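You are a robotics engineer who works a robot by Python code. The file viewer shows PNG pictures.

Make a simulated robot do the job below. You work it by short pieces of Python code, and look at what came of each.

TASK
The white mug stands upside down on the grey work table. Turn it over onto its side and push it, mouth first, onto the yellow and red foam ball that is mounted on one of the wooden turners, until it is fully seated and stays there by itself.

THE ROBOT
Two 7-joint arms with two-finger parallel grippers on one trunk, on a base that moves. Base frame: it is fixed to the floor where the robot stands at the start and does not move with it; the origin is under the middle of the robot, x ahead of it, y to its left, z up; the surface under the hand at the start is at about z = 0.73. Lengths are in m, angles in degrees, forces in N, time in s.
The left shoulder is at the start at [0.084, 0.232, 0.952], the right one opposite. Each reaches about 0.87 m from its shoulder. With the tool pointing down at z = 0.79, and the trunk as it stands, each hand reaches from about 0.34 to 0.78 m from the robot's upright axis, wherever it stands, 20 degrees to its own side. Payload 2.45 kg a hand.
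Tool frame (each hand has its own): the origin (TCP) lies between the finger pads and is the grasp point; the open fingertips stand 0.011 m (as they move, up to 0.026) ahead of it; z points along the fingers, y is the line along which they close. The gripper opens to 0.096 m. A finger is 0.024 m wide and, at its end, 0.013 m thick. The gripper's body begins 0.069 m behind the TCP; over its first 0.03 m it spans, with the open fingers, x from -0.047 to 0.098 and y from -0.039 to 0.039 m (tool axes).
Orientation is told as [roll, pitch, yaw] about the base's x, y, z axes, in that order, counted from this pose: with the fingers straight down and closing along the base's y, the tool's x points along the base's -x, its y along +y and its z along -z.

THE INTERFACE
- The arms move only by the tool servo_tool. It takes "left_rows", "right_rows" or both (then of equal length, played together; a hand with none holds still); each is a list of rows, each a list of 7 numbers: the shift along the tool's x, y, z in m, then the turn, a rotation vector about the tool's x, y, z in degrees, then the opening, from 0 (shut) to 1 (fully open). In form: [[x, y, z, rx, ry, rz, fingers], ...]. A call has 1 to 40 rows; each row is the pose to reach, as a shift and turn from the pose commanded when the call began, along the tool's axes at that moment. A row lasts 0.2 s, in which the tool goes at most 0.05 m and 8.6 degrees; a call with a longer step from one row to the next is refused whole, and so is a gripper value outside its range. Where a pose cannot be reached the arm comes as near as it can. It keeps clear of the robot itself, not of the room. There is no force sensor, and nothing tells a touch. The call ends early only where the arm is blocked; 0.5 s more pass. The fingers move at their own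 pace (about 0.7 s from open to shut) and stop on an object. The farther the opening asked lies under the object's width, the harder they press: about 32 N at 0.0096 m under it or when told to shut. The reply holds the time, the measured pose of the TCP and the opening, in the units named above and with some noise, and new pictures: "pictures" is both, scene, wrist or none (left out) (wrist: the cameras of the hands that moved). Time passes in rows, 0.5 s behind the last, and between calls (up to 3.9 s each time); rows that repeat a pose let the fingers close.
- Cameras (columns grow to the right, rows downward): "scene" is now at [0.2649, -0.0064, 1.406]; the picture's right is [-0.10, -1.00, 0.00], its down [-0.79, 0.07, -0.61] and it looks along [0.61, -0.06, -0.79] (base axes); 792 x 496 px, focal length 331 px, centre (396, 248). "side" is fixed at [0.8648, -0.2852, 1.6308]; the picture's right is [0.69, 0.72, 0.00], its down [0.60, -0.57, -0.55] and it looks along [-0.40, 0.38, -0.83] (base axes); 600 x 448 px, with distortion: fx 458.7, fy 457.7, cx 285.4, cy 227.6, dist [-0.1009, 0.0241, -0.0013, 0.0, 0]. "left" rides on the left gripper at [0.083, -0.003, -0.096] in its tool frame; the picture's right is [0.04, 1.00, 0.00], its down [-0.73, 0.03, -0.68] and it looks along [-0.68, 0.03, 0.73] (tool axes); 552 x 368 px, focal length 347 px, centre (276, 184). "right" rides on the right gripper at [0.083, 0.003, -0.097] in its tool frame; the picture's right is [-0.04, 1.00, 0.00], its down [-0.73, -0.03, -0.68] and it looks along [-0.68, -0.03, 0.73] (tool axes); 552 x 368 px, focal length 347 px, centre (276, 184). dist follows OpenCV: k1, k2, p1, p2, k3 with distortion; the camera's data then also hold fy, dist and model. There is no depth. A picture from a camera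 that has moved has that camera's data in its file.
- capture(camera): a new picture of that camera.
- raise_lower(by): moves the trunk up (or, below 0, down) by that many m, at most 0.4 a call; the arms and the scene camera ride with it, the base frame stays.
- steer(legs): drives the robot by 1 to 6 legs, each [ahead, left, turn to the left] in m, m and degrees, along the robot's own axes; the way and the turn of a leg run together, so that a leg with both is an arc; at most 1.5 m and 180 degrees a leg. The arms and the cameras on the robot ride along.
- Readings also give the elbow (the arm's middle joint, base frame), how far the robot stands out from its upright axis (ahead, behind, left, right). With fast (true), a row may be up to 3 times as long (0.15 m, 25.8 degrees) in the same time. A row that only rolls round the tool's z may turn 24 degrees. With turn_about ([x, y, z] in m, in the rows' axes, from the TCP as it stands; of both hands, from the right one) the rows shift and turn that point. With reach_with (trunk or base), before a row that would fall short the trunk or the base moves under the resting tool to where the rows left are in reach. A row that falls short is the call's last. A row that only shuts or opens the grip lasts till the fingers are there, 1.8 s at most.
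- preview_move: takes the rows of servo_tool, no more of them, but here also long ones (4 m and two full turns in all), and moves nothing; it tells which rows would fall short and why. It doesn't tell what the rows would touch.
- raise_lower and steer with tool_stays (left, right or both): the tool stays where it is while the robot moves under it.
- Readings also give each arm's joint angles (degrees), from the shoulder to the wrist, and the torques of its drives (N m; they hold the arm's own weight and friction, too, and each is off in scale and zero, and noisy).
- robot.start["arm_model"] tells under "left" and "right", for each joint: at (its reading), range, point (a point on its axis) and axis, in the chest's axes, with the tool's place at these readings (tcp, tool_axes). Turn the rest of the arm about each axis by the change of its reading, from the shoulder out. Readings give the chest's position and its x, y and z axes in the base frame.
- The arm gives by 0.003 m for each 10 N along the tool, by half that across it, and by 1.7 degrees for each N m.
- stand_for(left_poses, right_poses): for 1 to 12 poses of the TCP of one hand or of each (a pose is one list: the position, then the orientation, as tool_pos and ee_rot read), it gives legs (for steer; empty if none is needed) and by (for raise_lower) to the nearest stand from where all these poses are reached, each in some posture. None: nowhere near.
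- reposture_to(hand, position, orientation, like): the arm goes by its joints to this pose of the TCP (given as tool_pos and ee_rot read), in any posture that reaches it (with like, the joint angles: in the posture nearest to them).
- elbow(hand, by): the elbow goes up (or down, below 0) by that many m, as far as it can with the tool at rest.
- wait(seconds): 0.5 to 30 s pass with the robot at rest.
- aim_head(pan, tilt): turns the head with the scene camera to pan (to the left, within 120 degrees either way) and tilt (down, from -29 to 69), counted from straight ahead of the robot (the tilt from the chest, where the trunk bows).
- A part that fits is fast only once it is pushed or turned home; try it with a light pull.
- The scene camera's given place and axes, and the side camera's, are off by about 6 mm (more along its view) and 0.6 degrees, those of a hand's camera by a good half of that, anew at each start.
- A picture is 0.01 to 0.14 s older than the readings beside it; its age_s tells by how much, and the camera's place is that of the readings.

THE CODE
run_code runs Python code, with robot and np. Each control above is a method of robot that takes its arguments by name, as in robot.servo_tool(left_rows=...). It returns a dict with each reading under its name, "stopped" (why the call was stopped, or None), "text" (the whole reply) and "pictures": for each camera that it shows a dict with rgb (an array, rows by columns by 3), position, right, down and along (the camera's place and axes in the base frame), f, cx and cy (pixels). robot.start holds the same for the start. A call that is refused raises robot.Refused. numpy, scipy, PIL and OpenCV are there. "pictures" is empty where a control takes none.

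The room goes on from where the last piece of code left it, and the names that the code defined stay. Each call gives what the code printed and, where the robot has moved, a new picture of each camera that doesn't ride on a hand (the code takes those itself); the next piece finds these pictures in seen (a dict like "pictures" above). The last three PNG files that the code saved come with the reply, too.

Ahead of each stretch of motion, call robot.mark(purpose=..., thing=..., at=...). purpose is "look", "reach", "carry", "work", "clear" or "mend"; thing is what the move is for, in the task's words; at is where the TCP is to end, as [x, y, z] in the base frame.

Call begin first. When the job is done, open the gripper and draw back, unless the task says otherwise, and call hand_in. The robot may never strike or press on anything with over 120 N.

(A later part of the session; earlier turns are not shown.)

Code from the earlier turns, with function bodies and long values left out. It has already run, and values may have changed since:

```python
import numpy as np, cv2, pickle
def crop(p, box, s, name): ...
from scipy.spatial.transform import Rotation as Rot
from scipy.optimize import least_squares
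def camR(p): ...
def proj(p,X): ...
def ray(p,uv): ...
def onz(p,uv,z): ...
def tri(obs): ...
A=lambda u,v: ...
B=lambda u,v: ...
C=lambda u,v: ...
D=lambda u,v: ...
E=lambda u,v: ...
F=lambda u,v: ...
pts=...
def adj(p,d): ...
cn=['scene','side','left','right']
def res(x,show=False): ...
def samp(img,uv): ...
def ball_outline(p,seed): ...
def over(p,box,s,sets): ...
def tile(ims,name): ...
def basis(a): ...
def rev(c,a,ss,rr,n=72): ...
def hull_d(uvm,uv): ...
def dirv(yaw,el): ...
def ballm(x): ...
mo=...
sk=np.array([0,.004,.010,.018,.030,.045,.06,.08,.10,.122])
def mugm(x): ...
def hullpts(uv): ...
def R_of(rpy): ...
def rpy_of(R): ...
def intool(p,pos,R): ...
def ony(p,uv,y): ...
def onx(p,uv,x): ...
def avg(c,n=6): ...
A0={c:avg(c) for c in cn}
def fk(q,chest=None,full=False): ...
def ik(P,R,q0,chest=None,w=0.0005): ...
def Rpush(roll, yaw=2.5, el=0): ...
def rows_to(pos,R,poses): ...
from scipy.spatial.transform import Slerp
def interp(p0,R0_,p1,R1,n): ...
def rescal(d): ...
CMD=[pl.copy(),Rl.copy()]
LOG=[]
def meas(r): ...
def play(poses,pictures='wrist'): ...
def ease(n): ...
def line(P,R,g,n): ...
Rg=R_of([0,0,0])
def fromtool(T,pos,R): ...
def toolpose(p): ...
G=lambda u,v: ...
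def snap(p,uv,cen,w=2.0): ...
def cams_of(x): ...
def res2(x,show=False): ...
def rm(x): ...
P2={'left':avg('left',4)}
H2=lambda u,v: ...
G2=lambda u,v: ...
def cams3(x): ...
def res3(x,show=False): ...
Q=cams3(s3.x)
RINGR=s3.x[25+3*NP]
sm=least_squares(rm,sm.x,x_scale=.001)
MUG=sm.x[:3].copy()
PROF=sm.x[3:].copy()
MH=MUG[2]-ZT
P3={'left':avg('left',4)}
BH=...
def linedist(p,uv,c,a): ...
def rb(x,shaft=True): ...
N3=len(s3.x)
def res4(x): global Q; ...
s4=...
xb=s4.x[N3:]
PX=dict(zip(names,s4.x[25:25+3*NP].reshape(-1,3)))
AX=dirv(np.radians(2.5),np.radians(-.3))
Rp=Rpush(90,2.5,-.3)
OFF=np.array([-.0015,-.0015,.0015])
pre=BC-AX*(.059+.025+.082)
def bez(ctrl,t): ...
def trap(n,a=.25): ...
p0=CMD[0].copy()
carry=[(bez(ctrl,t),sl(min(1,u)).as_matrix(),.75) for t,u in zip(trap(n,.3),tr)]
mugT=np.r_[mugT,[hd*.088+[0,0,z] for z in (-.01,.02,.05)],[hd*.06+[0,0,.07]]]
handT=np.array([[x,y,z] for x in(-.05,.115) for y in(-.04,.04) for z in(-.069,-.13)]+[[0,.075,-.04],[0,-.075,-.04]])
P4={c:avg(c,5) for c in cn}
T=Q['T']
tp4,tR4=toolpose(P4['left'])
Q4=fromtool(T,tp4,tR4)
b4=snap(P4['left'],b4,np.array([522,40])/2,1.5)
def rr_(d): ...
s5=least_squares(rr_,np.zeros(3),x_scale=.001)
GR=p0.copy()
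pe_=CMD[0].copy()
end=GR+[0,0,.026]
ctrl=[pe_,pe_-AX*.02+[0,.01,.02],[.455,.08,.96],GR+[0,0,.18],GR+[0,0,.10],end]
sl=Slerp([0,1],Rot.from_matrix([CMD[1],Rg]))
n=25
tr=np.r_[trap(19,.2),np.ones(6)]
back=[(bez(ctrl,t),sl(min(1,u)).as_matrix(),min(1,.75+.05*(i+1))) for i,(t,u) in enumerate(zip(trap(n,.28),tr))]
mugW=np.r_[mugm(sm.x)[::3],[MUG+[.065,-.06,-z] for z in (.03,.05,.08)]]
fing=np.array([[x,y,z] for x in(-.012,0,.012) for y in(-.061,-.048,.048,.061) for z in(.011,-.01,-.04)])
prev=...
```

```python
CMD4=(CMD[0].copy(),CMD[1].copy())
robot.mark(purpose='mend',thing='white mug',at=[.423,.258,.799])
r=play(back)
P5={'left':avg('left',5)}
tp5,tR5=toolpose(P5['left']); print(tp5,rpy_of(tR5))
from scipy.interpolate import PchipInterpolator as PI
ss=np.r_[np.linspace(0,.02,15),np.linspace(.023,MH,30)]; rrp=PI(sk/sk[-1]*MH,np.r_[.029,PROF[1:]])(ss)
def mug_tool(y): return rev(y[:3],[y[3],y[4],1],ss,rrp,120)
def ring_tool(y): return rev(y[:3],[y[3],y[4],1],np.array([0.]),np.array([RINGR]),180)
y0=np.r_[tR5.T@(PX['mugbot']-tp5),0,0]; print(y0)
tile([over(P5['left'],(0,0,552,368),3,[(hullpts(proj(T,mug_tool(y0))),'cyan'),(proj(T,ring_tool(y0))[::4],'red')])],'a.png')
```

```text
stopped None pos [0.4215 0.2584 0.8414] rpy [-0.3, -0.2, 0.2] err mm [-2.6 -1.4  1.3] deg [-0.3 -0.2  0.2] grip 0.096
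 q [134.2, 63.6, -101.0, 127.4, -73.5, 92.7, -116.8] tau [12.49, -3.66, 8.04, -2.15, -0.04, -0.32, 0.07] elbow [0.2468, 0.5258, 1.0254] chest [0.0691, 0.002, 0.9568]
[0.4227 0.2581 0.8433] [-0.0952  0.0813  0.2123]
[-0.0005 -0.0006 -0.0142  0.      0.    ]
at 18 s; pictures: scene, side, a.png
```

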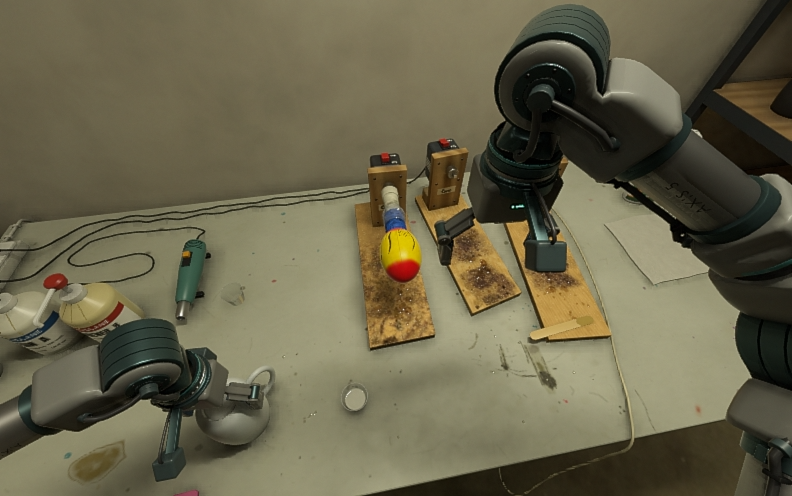

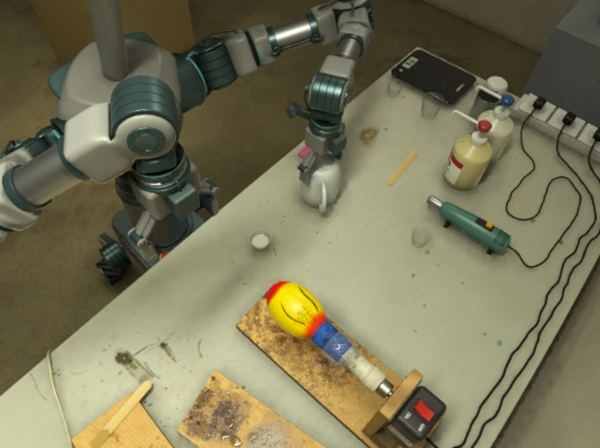

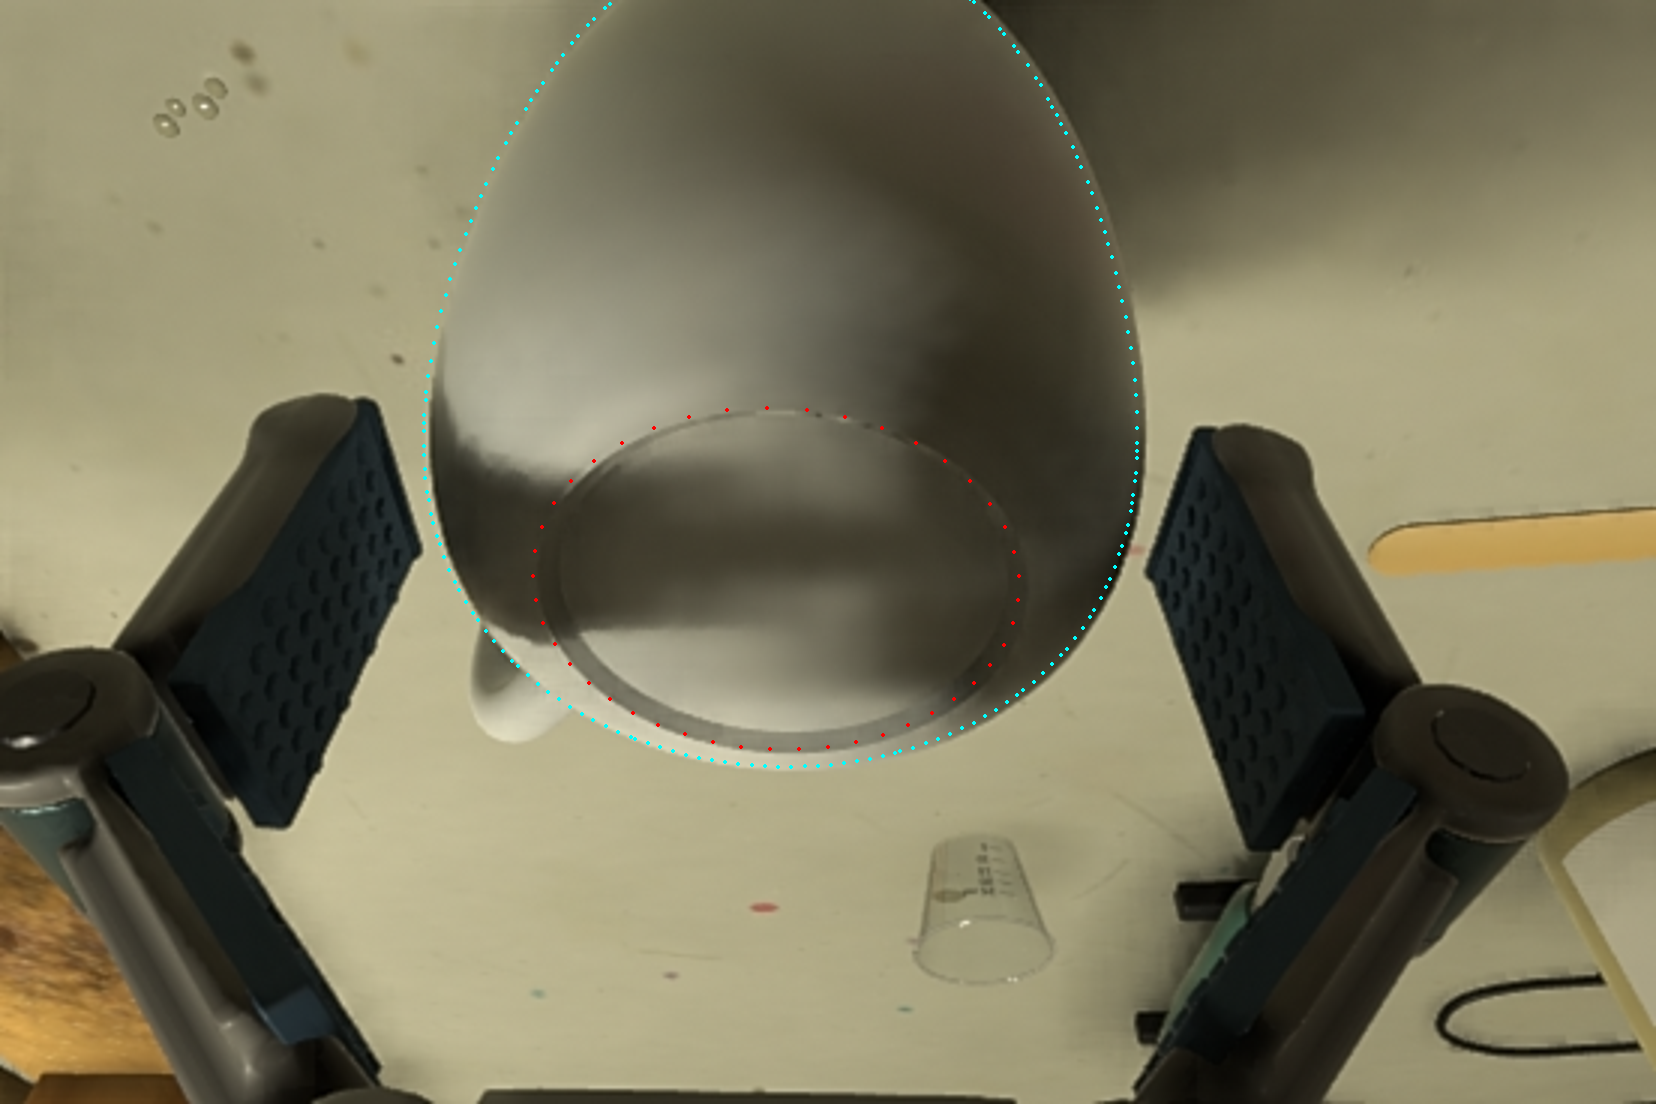

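```python
def edge_pts(p,uvm,w,n=60,mask=None):
    h=hullpts(uvm); h=np.r_[h,h[:1]]; L=np.r_[0,np.cumsum(np.linalg.norm(np.diff(h,axis=0),axis=1))]
    t=np.linspace(0,L[-1],n,endpoint=False); f=lambda t:np.c_[np.interp(t%L[-1],L,h[:,0]),np.interp(t%L[-1],L,h[:,1])]
    q=f(t); tg=f(t+2)-f(t-2); tg/=np.linalg.norm(tg,axis=1,keepdims=True); nr=np.c_[tg[:,1],-tg[:,0]]
    out=[]; Hh,Ww=p['rgb'].shape[:2]; ts=np.arange(-w,w+.01,.1)
    uv=q[:,None,None]+ts[None,:,None,None]*nr[:,None,None]+np.array([-1,0,1])[None,None,:,None]*tg[:,None,None]
    v=samp(p['rgb'],uv).mean(2); g=np.linalg.norm(np.gradient(v,axis=1),axis=2)
    for i in range(n):
        if not(3<q[i,0]<Ww-3 and 3<q[i,1]<Hh-3): continue
        if mask and not mask(q[i]): continue
        k=g[i].argmax()
        if g[i,k]>.35 and 0<k<len(ts)-1: out.append(q[i]+ts[k]*nr[i])
    return np.array(out)
def fit_in_hand(p,y,tilt=True,ws=(6,3,2),show='a.png'):
    y=np.array(y,float)
    for w in ws:
        e1=edge_pts(p,proj(T,mug_tool(y)),w,80); e2=edge_pts(p,proj(T,ring_tool(y)),min(w,3),40)
        f=lambda z:np.r_[hull_d(proj(T,mug_tool(z)),e1),.5*hull_d(proj(T,ring_tool(z)),e2),z[3:]/(.2 if tilt else .002)]
        s_=least_squares(f,y,loss='cauchy',f_scale=.5,x_scale=[.001]*3+[.02]*2); y=s_.x
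    print('mug in tool: base mm',np.round(y[:3]*1000,1),'tilt deg',np.degrees(y[3:]).round(1),'med res',np.median(np.abs(s_.fun)).round(2))
    if show: tile([over(p,(0,0,552,368),2,[(hullpts(proj(T,mug_tool(y))),'cyan'),(proj(T,ring_tool(y))[::4],'red')])],show)
    return y
y5=fit_in_hand(P5['left'],y0+[0,.0008,0,0,0],False)
y3=fit_in_hand(P3['left'],[-.0006,0,-.041,0,0],False)
dy=y5[1]-y3[1]; print(dy)
tgt=CMD[0]+np.array([-y5[0],np.clip(dy,-.001,.001),-(.057+y5[2])]); print(tgt-CMD[0])
robot.mark(purpose='mend',thing='white mug',at=[float(v) for v in tgt+OFF])
r=play(line(tgt,Rg,1,6))
P6={'left':avg('left',5)}
y6=fit_in_hand(P6['left'],[0,0,-.057,0,0],False)
```

```text
mug in tool: base mm [ -0.3   0.1 -14.9] tilt deg [-0.   0.3] med res 0.21
mug in tool: base mm [ -0.9  -0.2 -40.8] tilt deg [0.  0.3] med res 0.23
0.000261030250792805
[ 0.0003  0.0003 -0.0421]
stopped None pos [0.422  0.2577 0.7995] rpy [-0.3, -0.2, 0.1] err mm [-2.4 -2.3  1.5] deg [-0.3 -0.2  0.1] grip 0.096
 q [129.6, 64.2, -104.3, 129.2, -79.6, 88.0, -116.3] tau [11.33, -2.12, 7.43, -1.46, 0.03, -0.46, -0.01] elbow [0.2516, 0.5268, 1.0114] chest [0.0692, 0.0012, 0.9592]
mug in tool: base mm [ -0.5   0.3 -56.7] tilt deg [0.  0.2] med res 0.22
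at 20 s; pictures: scene, side, a.png
```

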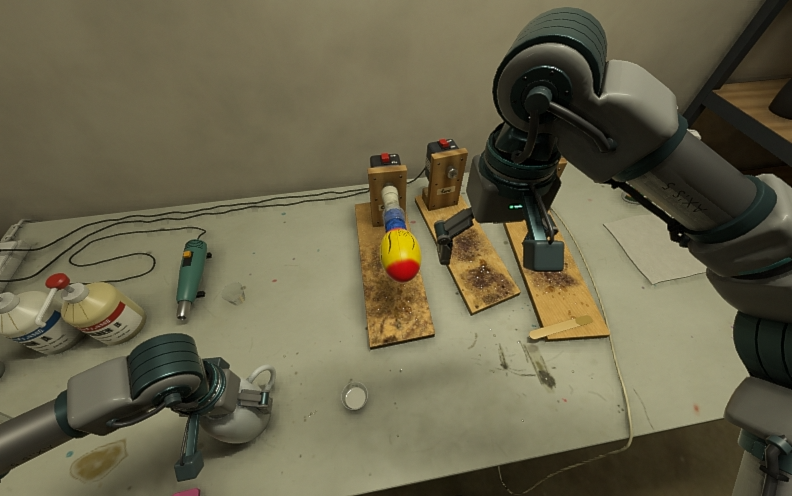

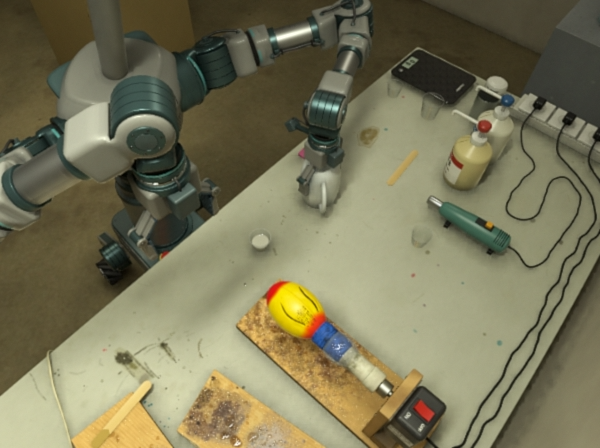

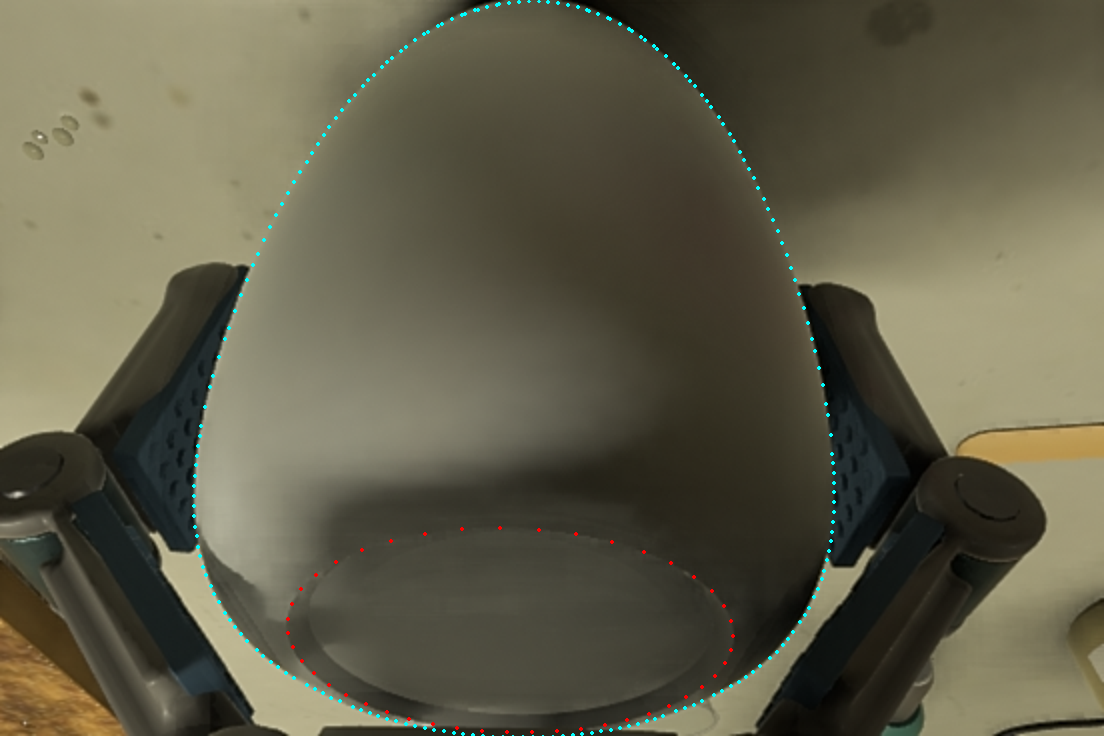

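```python
r=play([(CMD[0],CMD[1],0.0),(CMD[0],CMD[1],0.0)])
P7={'left':avg('left',3)}
y7=fit_in_hand(P7['left'],y6,False,show='b.png')
robot.mark(purpose='carry',thing='white mug',at=[float(v) for v in CMD[0]+OFF+[0,0,.02]])
r=play(line(CMD[0]+[0,0,.02],Rg,0.0,4))
P8={'left':avg('left',3)}
y8=fit_in_hand(P8['left'],y6,True)
```

```text
stopped None pos [0.4219 0.2578 0.7996] rpy [-0.3, -0.1, 0.1] err mm [-2.5 -2.2  1.6] deg [-0.3 -0.1  0.1] grip 0.0952
 q [129.7, 64.3, -104.3, 129.2, -79.5, 88.1, -116.3] tau [12.25, -2.77, 7.87, -1.41, -0.07, -0.24, 0.09] elbow [0.2516, 0.5268, 1.0114] chest [0.0693, 0.0012, 0.9592]
mug in tool: base mm [ -0.5  -0.2 -57.1] tilt deg [-0.   0.2] med res 0.22
stopped None pos [0.4226 0.2582 0.8205] rpy [-0.3, 0.1, 0.1] err mm [-1.8 -1.8  2.5] deg [-0.3  0.1  0.1] grip 0.0952
 q [131.3, 64.0, -102.4, 128.3, -76.7, 90.4, -116.7] tau [13.31, -3.32, 8.78, -2.47, -0.11, -0.33, 0.03] elbow [0.2485, 0.5293, 1.0148] chest [0.0695, 0.0013, 0.9592]
mug in tool: base mm [ -0.5  -0.2 -57.1] tilt deg [-0.   0.2] med res 0.22
at 22 s; pictures: scene, side, b.png, a.png
```

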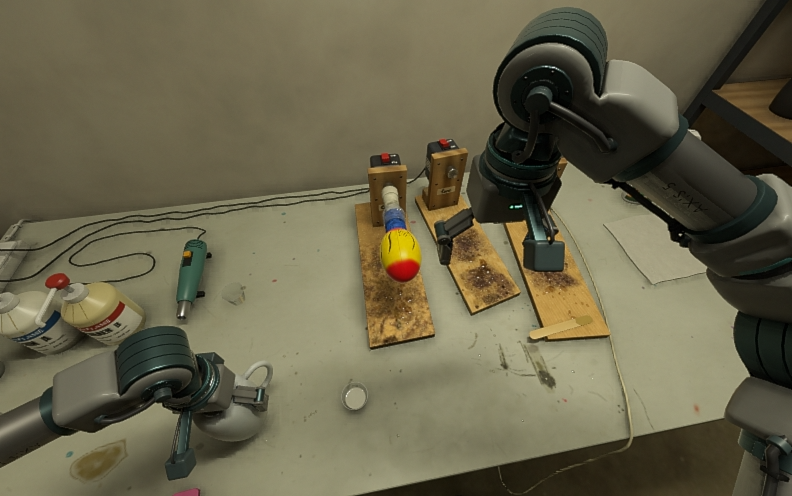

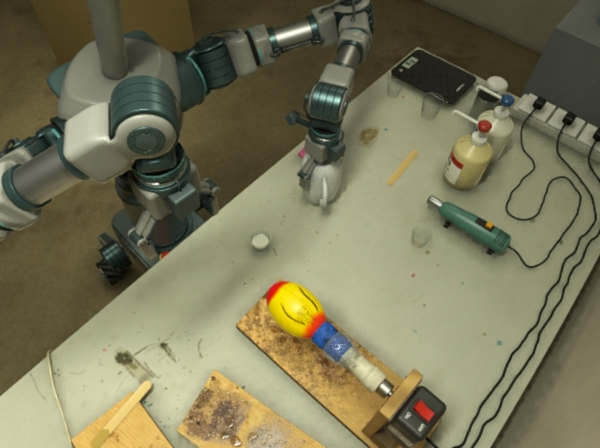

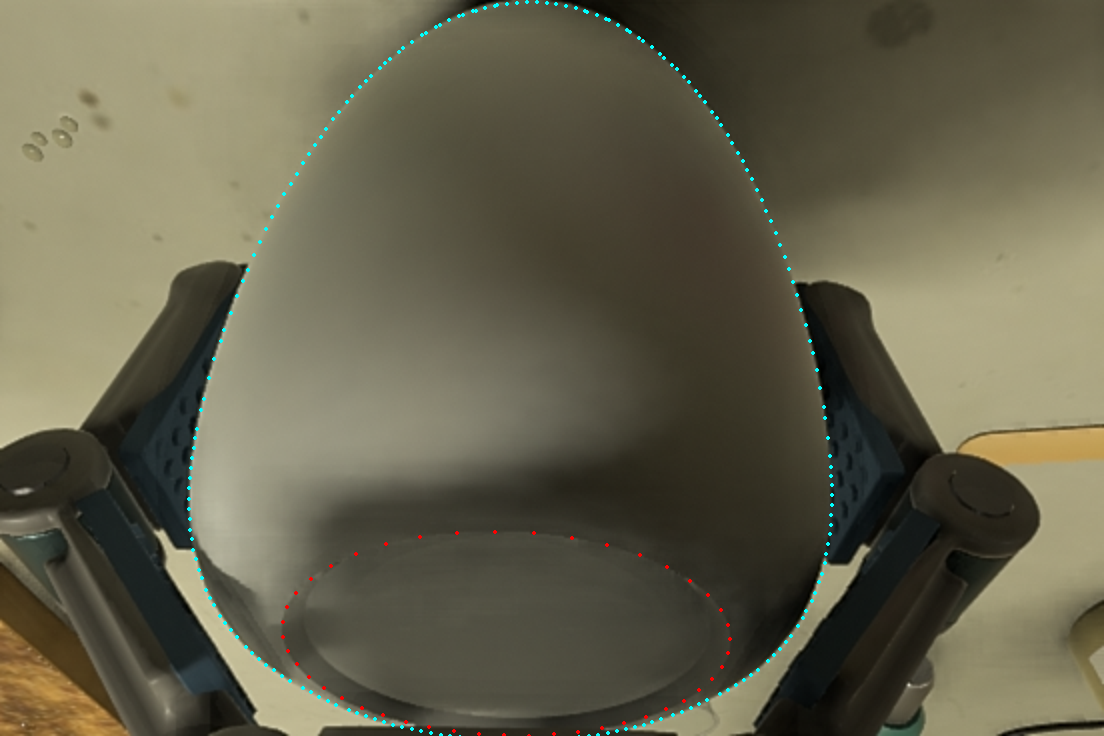

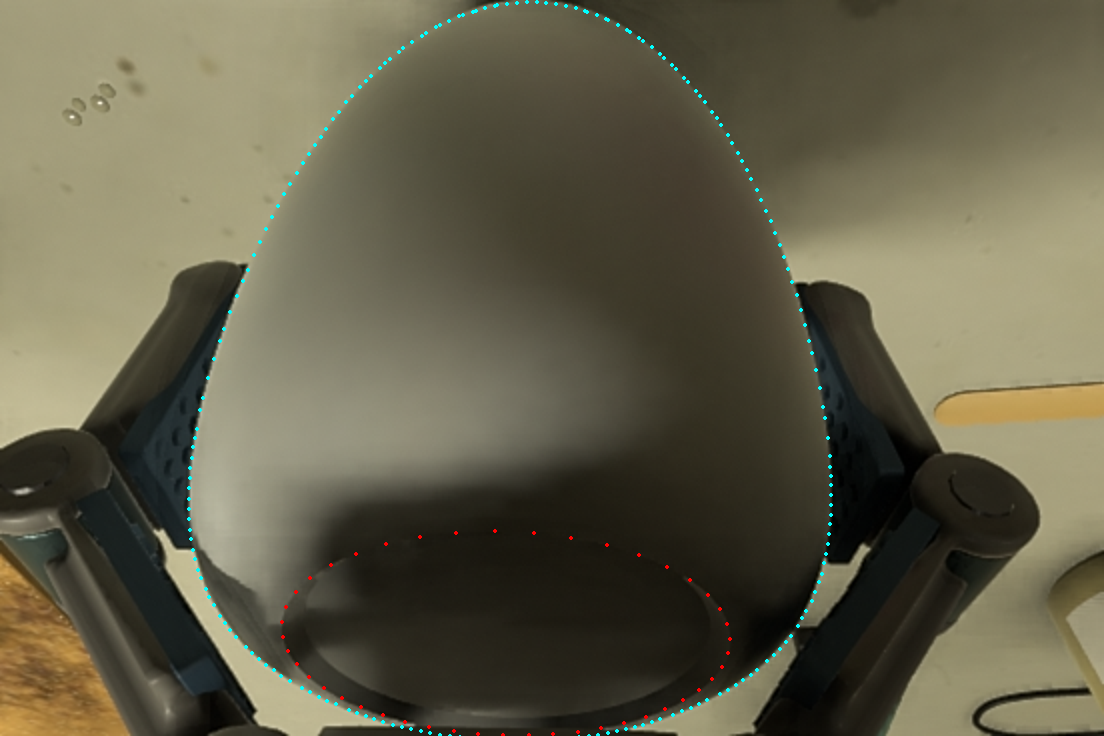

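```python
K=lambda u,v:('left4',(180+u/8,v/8)); K2=lambda u,v:('left4',(u/2,v/2))
pts['scr2b']=(0,pts['scr2b'][1][:2]+[K(746,718)])
pts['scr2mr']=(0,[E(593,246),D(543,1043),K(426,706)])
pts['scr2br']=(0,[E(574,357),D(558,903),K(47,689)])
pts['scr2bl']=(0,[E(468,380),D(682,883),K2(358,104)])
pts['pink']=(1,pts['pink'][1][:2]+[K2(283,33)])
pts['s18']=(1,pts['s18'][1][:3]+[K2(165,331)])
pts['s20']=(1,pts['s20'][1][:3]+[K2(150,653)])
BH['left4']=np.array([(201,0),(186,100),(183,180),(190,270),(208,345),(245,432),(290,505),(345,578),(402,630),(470,673),(540,699),(610,711),(680,712),(750,700),(822,675),(890,632),(960,570),(1020,495),(1068,408),(1098,320),(1112,240),(1114,160),(1107,80),(1093,10)])/8+[180,0]
oldPX=dict(PX); names=list(pts); NP=len(names)
X0=np.array([oldPX[n] if n in oldPX else tri([(Q[c],uv) for c,uv in pts[n][1][:2]])[0] for n in names])
_c3=cams3 if '_c3' not in globals() else _c3
Z4=np.zeros(6)
def cams3(x):
    c=_c3(x); c['left4_tool']=(tp4+Z4[:3],Rot.from_rotvec(Z4[3:]).as_matrix()@tR4); c['left4']=fromtool(c['T'],*c['left4_tool']); return c
def ballm(x):
    t=np.sin(np.linspace(-1,1,61)*np.pi/2); e=np.where(t<0,x[7],x[10])
    return rev(x[:3],dirv(x[3],x[4]),t*x[5],x[6]*(1-np.abs(t)**e)**.5)
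xa=np.r_[s4.x[:25],X0.ravel(),s4.x[N3-20:N3]]; N5=len(xa)
def res5(x):
    global Q,Z4
    Z4=x[-6:]; Q=cams3(x[:N5]); return np.r_[res3(x[:N5]),rb(x[N5:-6])/.45,Z4[:3]/.0012,np.degrees(Z4[3:])/.15]
s5=least_squares(res5,np.r_[xa,xb,2.1,np.zeros(6)],loss='soft_l1',x_scale=np.r_[np.full(N5,.003),[.003]*3,.03,.03,.003,.003,.2,.003,.003,.2,[.003]*6],f_scale=2,max_nfev=25)
res5(s5.x); res3(s5.x[:N5],True); xb=s5.x[N5:-6]; print(xb,np.degrees(xb[3:5]),'Z4',Z4); print(np.round(rb(xb),1))
CD={c:s5.x[6*i:6*i+6] for i,c in enumerate(cn)}
for c in cn: print(c,CD[c][:3],np.degrees(CD[c][3:]))
PX=dict(zip(names,s5.x[25:25+3*NP].reshape(-1,3))); print(s5.x[24],PX['mugbot'],PX['scrTL'],PX['scrTR'])
p,R=Q['left4_tool']; print('ball in tool at first pass',R.T@(xb[:3]-p),'axis',R.T@dirv(xb[3],xb[4]),'cmd',CMD4[0])
bm=ballm(xb)
tile([over(A0['scene'],(370,215,430,290),6,[(hullpts(proj(Q['scene'],bm)),'cyan')]),over(A0['side'],(260,270,340,350),5,[(hullpts(proj(Q['side'],bm)),'cyan')]),over(A0['right'],(320,90,425,210),4,[(hullpts(proj(Q['right'],bm)),'cyan')]),over(P4['left'],(190,0,330,110),4,[(hullpts(proj(Q['left4'],bm)),'cyan')])],'b.png')
```

```text
s18 [ 0.6458 -0.1815  0.7311] [[-0.2, -0.0], [0.4, 0.1], [0.6, 0.0], [0.2, 0.8]]
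pink [ 0.8796 -0.1106  0.7313] [[0.9, 0.2], [-0.9, -0.3], [0.2, -2.0]]
s22 [ 0.7843 -0.3407  0.7313] [[-0.4, 0.2], [-0.2, 0.1]]
bcR [ 0.5457 -0.1112  0.7455] [[0.2, -0.1], [-0.4, 0.4], [0.5, -0.0]]
scr2bl [ 0.9017 -0.1666  0.7673] [[0.5, -0.2], [0.5, 0.0], [-0.1, 0.1]]
ring 0.026902253950599062 [-0.   0.1 -0.   0.   0.2  0.   0.   0.   0.1  0.1  0.1  0.   0.2 -0.1  0.1  0.1]
ring 0.026902253950599062 [ 0.2  0.  -0.1 -0.1 -0.2 -0.  -0.1 -0.1  0.1  0.4  0.1 -0.8 -0.5  0.2  0.1  0.  -0.1 -0.2]
[[ 0.0108 -0.049   0.0103]
 [-0.0132 -0.049   0.0097]
 [ 0.0134 -0.049  -0.0341]
 [-0.01   -0.049  -0.0341]] [[ 0.011   0.049   0.01  ]
 [-0.0132  0.049   0.0102]
 [ 0.0131  0.049  -0.0338]
 [-0.0096  0.049  -0.0342]] [[-0.0001  0.0002  0.0008  0.0002 -0.0013  0.0004]
 [-0.0001 -0.0009 -0.0007  0.0008  0.001  -0.0003]
 [-0.      0.0003 -0.0003 -0.0001 -0.0006  0.0005]]
[ 0.6495 -0.0476  0.8977  0.0311 -0.0102  0.0598  0.04    2.0183  0.0209  0.0177  1.8069] [ 1.7836 -0.585 ] Z4 [ 0.0001  0.0005  0.001   0.0008  0.0045 -0.0012]
[-1.1 -0.9 -0.7 -0.4 -0.1 -0.4 -0.8 -0.3 -0.   0.1  0.  -0.1 -0.1  0.1 -0.6 -1.  -0.9 -0.1  0.1 -0.2 -1.3 -1.1 -0.8 -0.6  0.2  0.8 -0.7 -1.6 -1.6 -0.5  0.2
  0.3 -0.1 -0.3 -0.1  0.2  0.3  0.  -0.1 -0.5 -0.6 -0.3  0.4  1.1  0.8 -0.   0.6  1.   1.   0.9  0.3  0.8  0.3  0.2  0.3  0.2 -0.2 -0.5 -0.   0.2  0.5  0.4
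  0.2  0.2  0.1  0.2 -0.2 -0.3 -0.2  0.2  0.3  0.4  0.3  0.3  0.4  0.1 -0.2 -1.1 -1.5  0.3  0.4  0.1  0.  -0.2 -0.3  0.6  1.2 -1.  -0.4 -0.7 -1.1 -0.1  0.3
  0.5  0.1  0.5  0.   0.5  0.9]
scene [0.0064 0.0035 0.001 ] [0.1105 0.0454 0.0068]
side [-0.004   0.0018 -0.0039] [ 0.2582 -0.1334 -0.4123]
left [0.0017 0.0054 0.0047] [ 0.1061 -0.4053  0.0778]
right [ 0.0008 -0.0017 -0.0023] [-0.0922 -0.2521  0.0573]
0.7312967017818253 [0.4227 0.2574 0.8539] [ 0.8576 -0.0095  0.9119] [ 0.8628 -0.0695  0.9096]
ball in tool at first pass [-0.0011 -0.0058  0.1651] axis [-0.01   -0.0048  0.9999] cmd [ 0.4844 -0.0526  0.9008]
at 22 s; pictures: b.png
```

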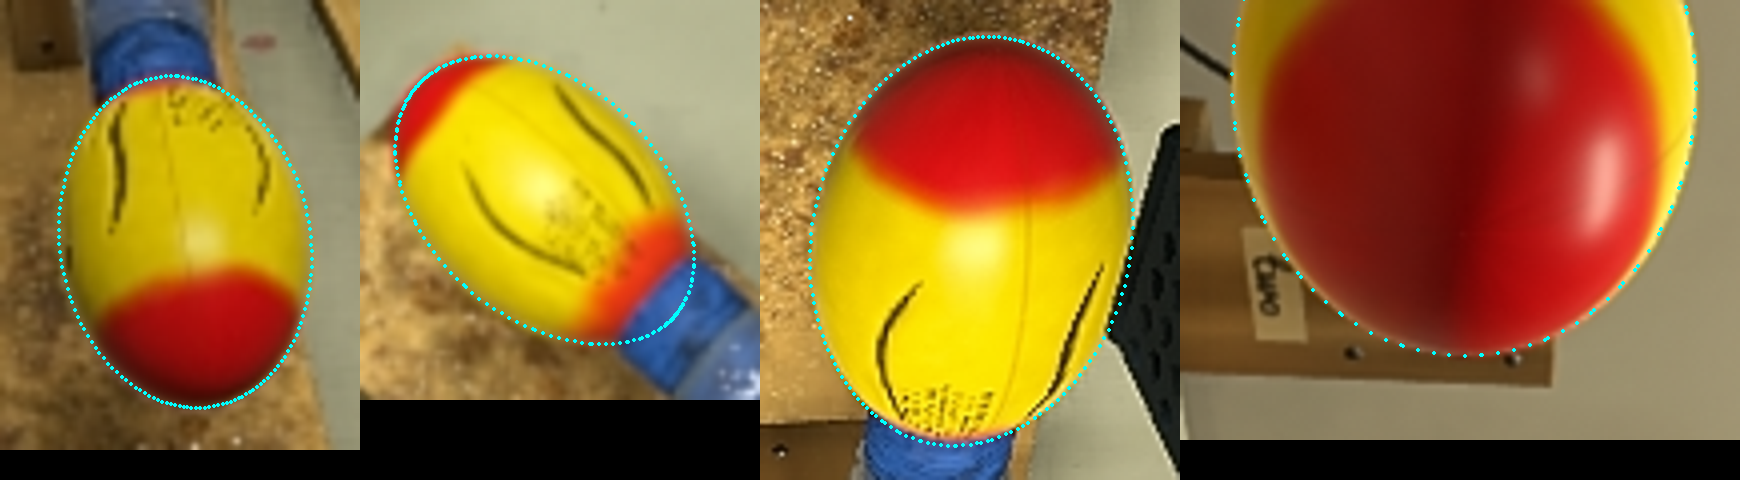

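```python
T=Q['T']; y8=fit_in_hand(P8['left'],y8+[0,0,.0035,0,0],True,show=None)
BC=xb[:3].copy(); AX=dirv(np.radians(2.4),np.radians(-.3))
pe=CMD4[0]+AX*.0205+[0,-.001,-.005]; print(pe)
p0=CMD[0].copy(); n=24
ctrl=[p0,p0+[0,-.005,.09],p0+[.02,-.04,.14],[.46,.03,.92],pe-AX*.055,pe]
sl=Slerp([0,1],Rot.from_matrix([CMD[1],Rp]))
tr=np.r_[np.zeros(1),trap(21,.28),np.ones(2)]
carry=[(bez(ctrl,t),sl(min(1,u)).as_matrix(),0.) for t,u in zip(trap(n,.3),tr)]
mugT2=mugT+[0,0,-.0136]; prev=(CMD[0],CMD[1]); mins=[]
for P,R,g in carry:
    W=P+np.r_[mugT2,handT]@R.T
    mins.append([np.linalg.norm(P-prev[0]),np.degrees(Rot.from_matrix(R@prev[1].T).magnitude()),W[:,2].min(),np.linalg.norm(W-[.433,.058,.768],axis=1).min(),np.linalg.norm(W[:,None]-bm[None,::7],axis=2).min(),np.linalg.norm(W-[.5,-.075,1.08],axis=1).min()]); prev=(P,R)
mins=np.array(mins); print(mins.max(0)[:2],mins.min(0)[2:])
pv=robot.preview_move(left_rows=rows_to(CMD[0],CMD[1],carry+[(pe+AX*.14,Rp,0)]))['text']; print(pv)
assert pv.startswith('every row') and mins[:,4].min()>.025 and mins[:,3].min()>.06
robot.mark(purpose='carry',thing='white mug',at=[float(v) for v in pe+OFF])
r=play(carry)
P9={c:avg(c,5) for c in cn}
y9=fit_in_hand(P9['left'],y8,True,show='b.png')
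tile([over(P9['scene'],(340,200,470,400),5,[]),over(P9['side'],(190,190,350,350),5,[])],'a.png')
tile([over(P9['right'],(280,0,500,300),3,[])],'c.png')
```

```text
mug in tool: base mm [  0.2  -0.1 -53.7] tilt deg [-0.1  0.1] med res 0.21
[ 0.5049 -0.0527  0.8957]
[0.0274 7.0682] [0.752  0.0881 0.0295 0.1163]
every row is in reach
stopped None pos [ 0.5041 -0.0534  0.899 ] rpy [89.5, -0.2, -87.4] err mm [-0.8 -0.7  3.3] deg [-0.21  0.19  0.1 ] grip 0.0952
 q [150.6, -15.0, -125.0, 124.2, -134.9, 103.3, -120.4] tau [14.25, 7.77, 4.12, -3.97, -1.25, 1.54, 0.04] elbow [0.3382, 0.1209, 1.1607] chest [0.0712, -0.0019, 0.9559]
mug in tool: base mm [  0.3  -0.2 -53.6] tilt deg [-0.1  0.2] med res 0.22
at 27 s; pictures: scene, side, b.png, a.png, c.png
```

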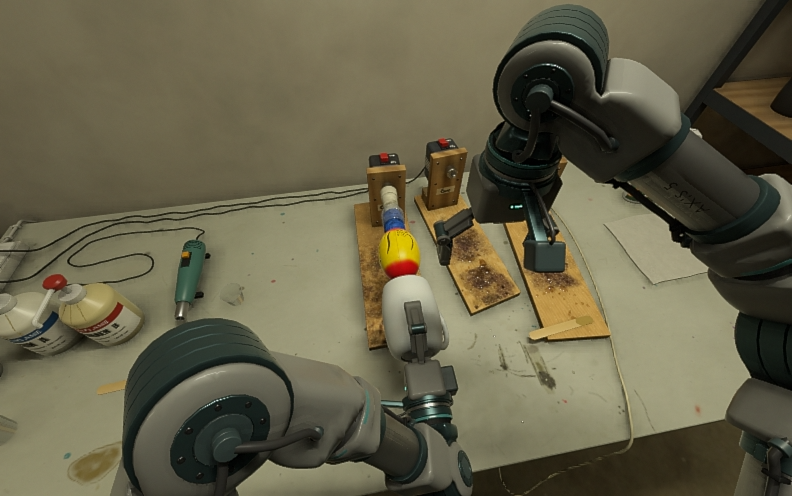

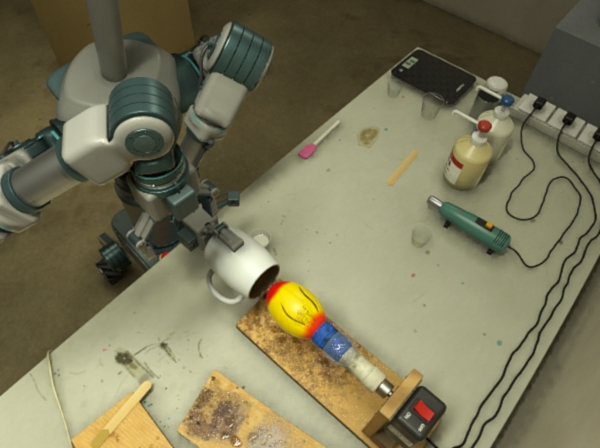

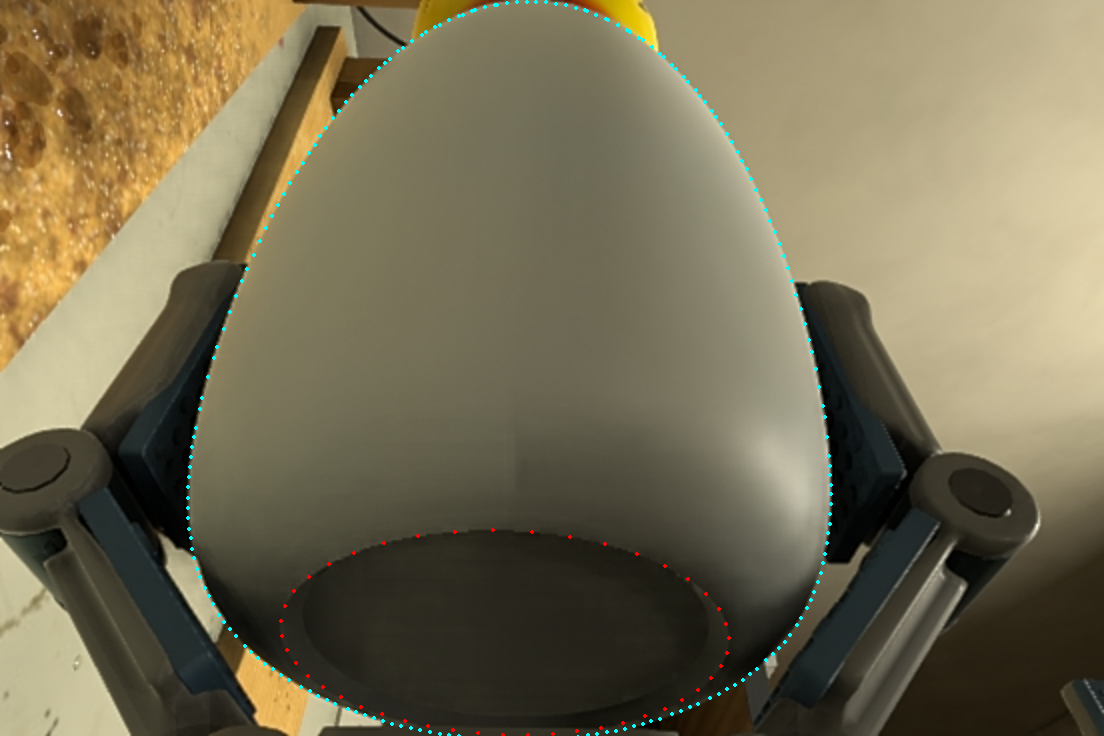

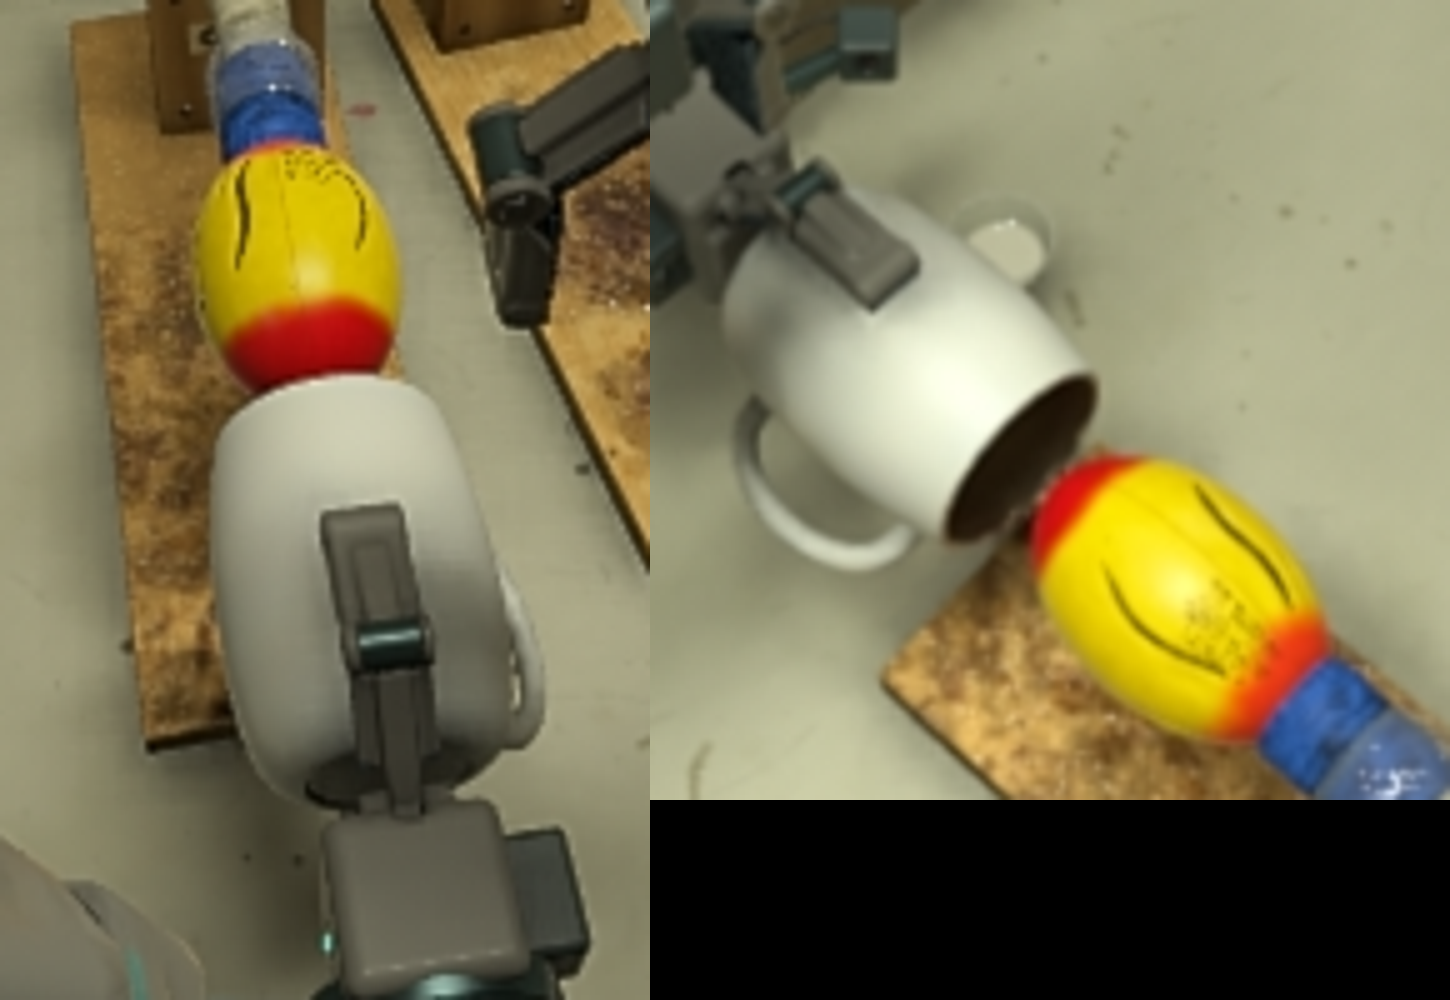

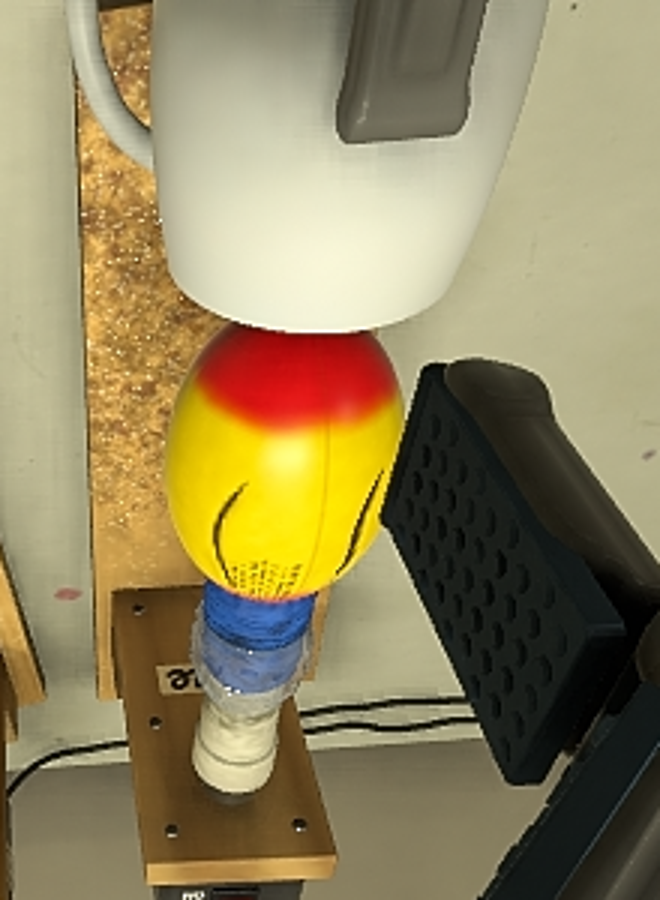

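```python
def shift_between(a,b,box):
    x0,y0,x1,y1=box
    A_=cv2.GaussianBlur(cv2.cvtColor(a,cv2.COLOR_RGB2GRAY).astype(np.float32),(0,0),.8); B_=cv2.GaussianBlur(cv2.cvtColor(b,cv2.COLOR_RGB2GRAY).astype(np.float32),(0,0),.8)
    M=np.array([[1,0,x0],[0,1,y0]],np.float32)
    m=cv2.matchTemplate(B_[max(y0-25,0):y1+25,max(x0-25,0):x1+25],A_[y0:y1,x0:x1],cv2.TM_CCOEFF_NORMED); _,_,_,loc=cv2.minMaxLoc(m)
    M[0,2]=max(x0-25,0)+loc[0]; M[1,2]=max(y0-25,0)+loc[1]
    cc,M=cv2.findTransformECC(A_[y0:y1,x0:x1].copy(),B_,M,cv2.MOTION_TRANSLATION,(3,100,1e-6),None,1)
    return M[:,2]-[x0,y0],cc
def regcam(c,p,box,X):
    if c=='side': q=dict(Q['side']); q['rgb']=p['rgb']; return q
    q=adj(p,CD[c]); sh,cc=shift_between(A0[c]['rgb'],p['rgb'],box)
    e=(proj(Q[c],X)[0]+sh)-proj(q,X)[0]; q['cx']+=e[0]; q['cy']+=e[1]; print(c,'shift',sh,round(cc,3),'corr',e); return q
C9={'side':regcam('side',P9['side'],None,None),'scene':regcam('scene',P9['scene'],(378,215,422,265),BC),'right':regcam('right',P9['right'],(335,125,410,215),BC)}
tp9,tR9=toolpose(P9['left']); print('tool',tp9,rpy_of(tR9))
def mug_world(y): return rev(y[:3],dirv(y[3],y[4]),ss,rrp,120)
def rim_world(y,r=None): return rev(y[:3],dirv(y[3],y[4]),np.array([MH]),np.array([r or rrp[-1]]),120)
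a=tR9@np.array([y9[3],y9[4],1]); yw=np.r_[tp9+tR9@y9[:3],np.arctan2(a[1],a[0]),np.arcsin(a[2]/np.linalg.norm(a))]
def report(y):
    a=dirv(y[3],y[4]); m=y[:3]+a*MH; d=BC-m; s_=d@AX
    print('base',y[:3],'yaw,el',np.degrees(y[3:5]).round(2),'mouth',m,'ball centre ahead of mouth %.4f'%s_,'lateral (ball - mouth) mm',((d-s_*AX)*1000).round(1))
report(yw)
def fit_world(Cs,y,masks={},ws=(3,2,1.5),prior=None):
    y=np.array(y); yp=y.copy()
    for w in ws:
        E_={c:edge_pts(Cs[c],proj(Cs[c],mug_world(y)),w,90,masks.get(c)) for c in Cs}
        f=lambda z:np.concatenate([hull_d(proj(Cs[c],mug_world(z)),E_[c]) for c in Cs]+[(z[3:5]-yp[3:5])/(prior or .05)*.5])
        s_=least_squares(f,y,loss='cauchy',f_scale=.5,x_scale=[.001]*3+[.02]*2); y=s_.x
    print('med',np.median(np.abs(s_.fun)).round(2)); return y
yw9=fit_world(C9,yw,prior=.003); report(yw9)
L9=fromtool(T,tp9,tR9)
tile([over(C9['scene'],(370,220,460,370),5,[(hullpts(proj(C9['scene'],mug_world(yw9))),'cyan'),(hullpts(proj(C9['scene'],bm)),'blue')]),over(C9['side'],(195,215,335,345),6,[(hullpts(proj(C9['side'],mug_world(yw9))),'cyan'),(proj(C9['side'],rim_world(yw9))[::3],'red'),(hullpts(proj(C9['side'],bm)),'blue')]),over(C9['right'],(310,0,470,210),3,[(hullpts(proj(C9['right'],mug_world(yw9))),'cyan'),(hullpts(proj(C9['right'],bm)),'blue')])],'a.png')
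tile([over(P9['left'],(190,0,350,50),9,[(hullpts(proj(L9,bm)),'blue')])],'b.png')
```

```text
scene shift [-1.2937  0.1056] 0.995 corr [-0.0519  0.0965]
right shift [1.4935 0.3692] 0.986 corr [0.6109 0.1876]
tool [ 0.5023 -0.0546  0.8986] [ 89.8084  -0.4303 -87.2794]
base [ 0.4488 -0.0569  0.8985] yaw,el [2.62 0.01] mouth [ 0.5709 -0.0513  0.8986] ball centre ahead of mouth 0.0787 lateral (ball - mouth) mm [-0.   0.3 -0.4]
med 0.33
base [ 0.4499 -0.0569  0.9   ] yaw,el [ 2.67 -0.02] mouth [ 0.572  -0.0512  0.9   ] ball centre ahead of mouth 0.0775 lateral (ball - mouth) mm [-0.   0.3 -1.9]
at 27 s; pictures: a.png, b.png
```

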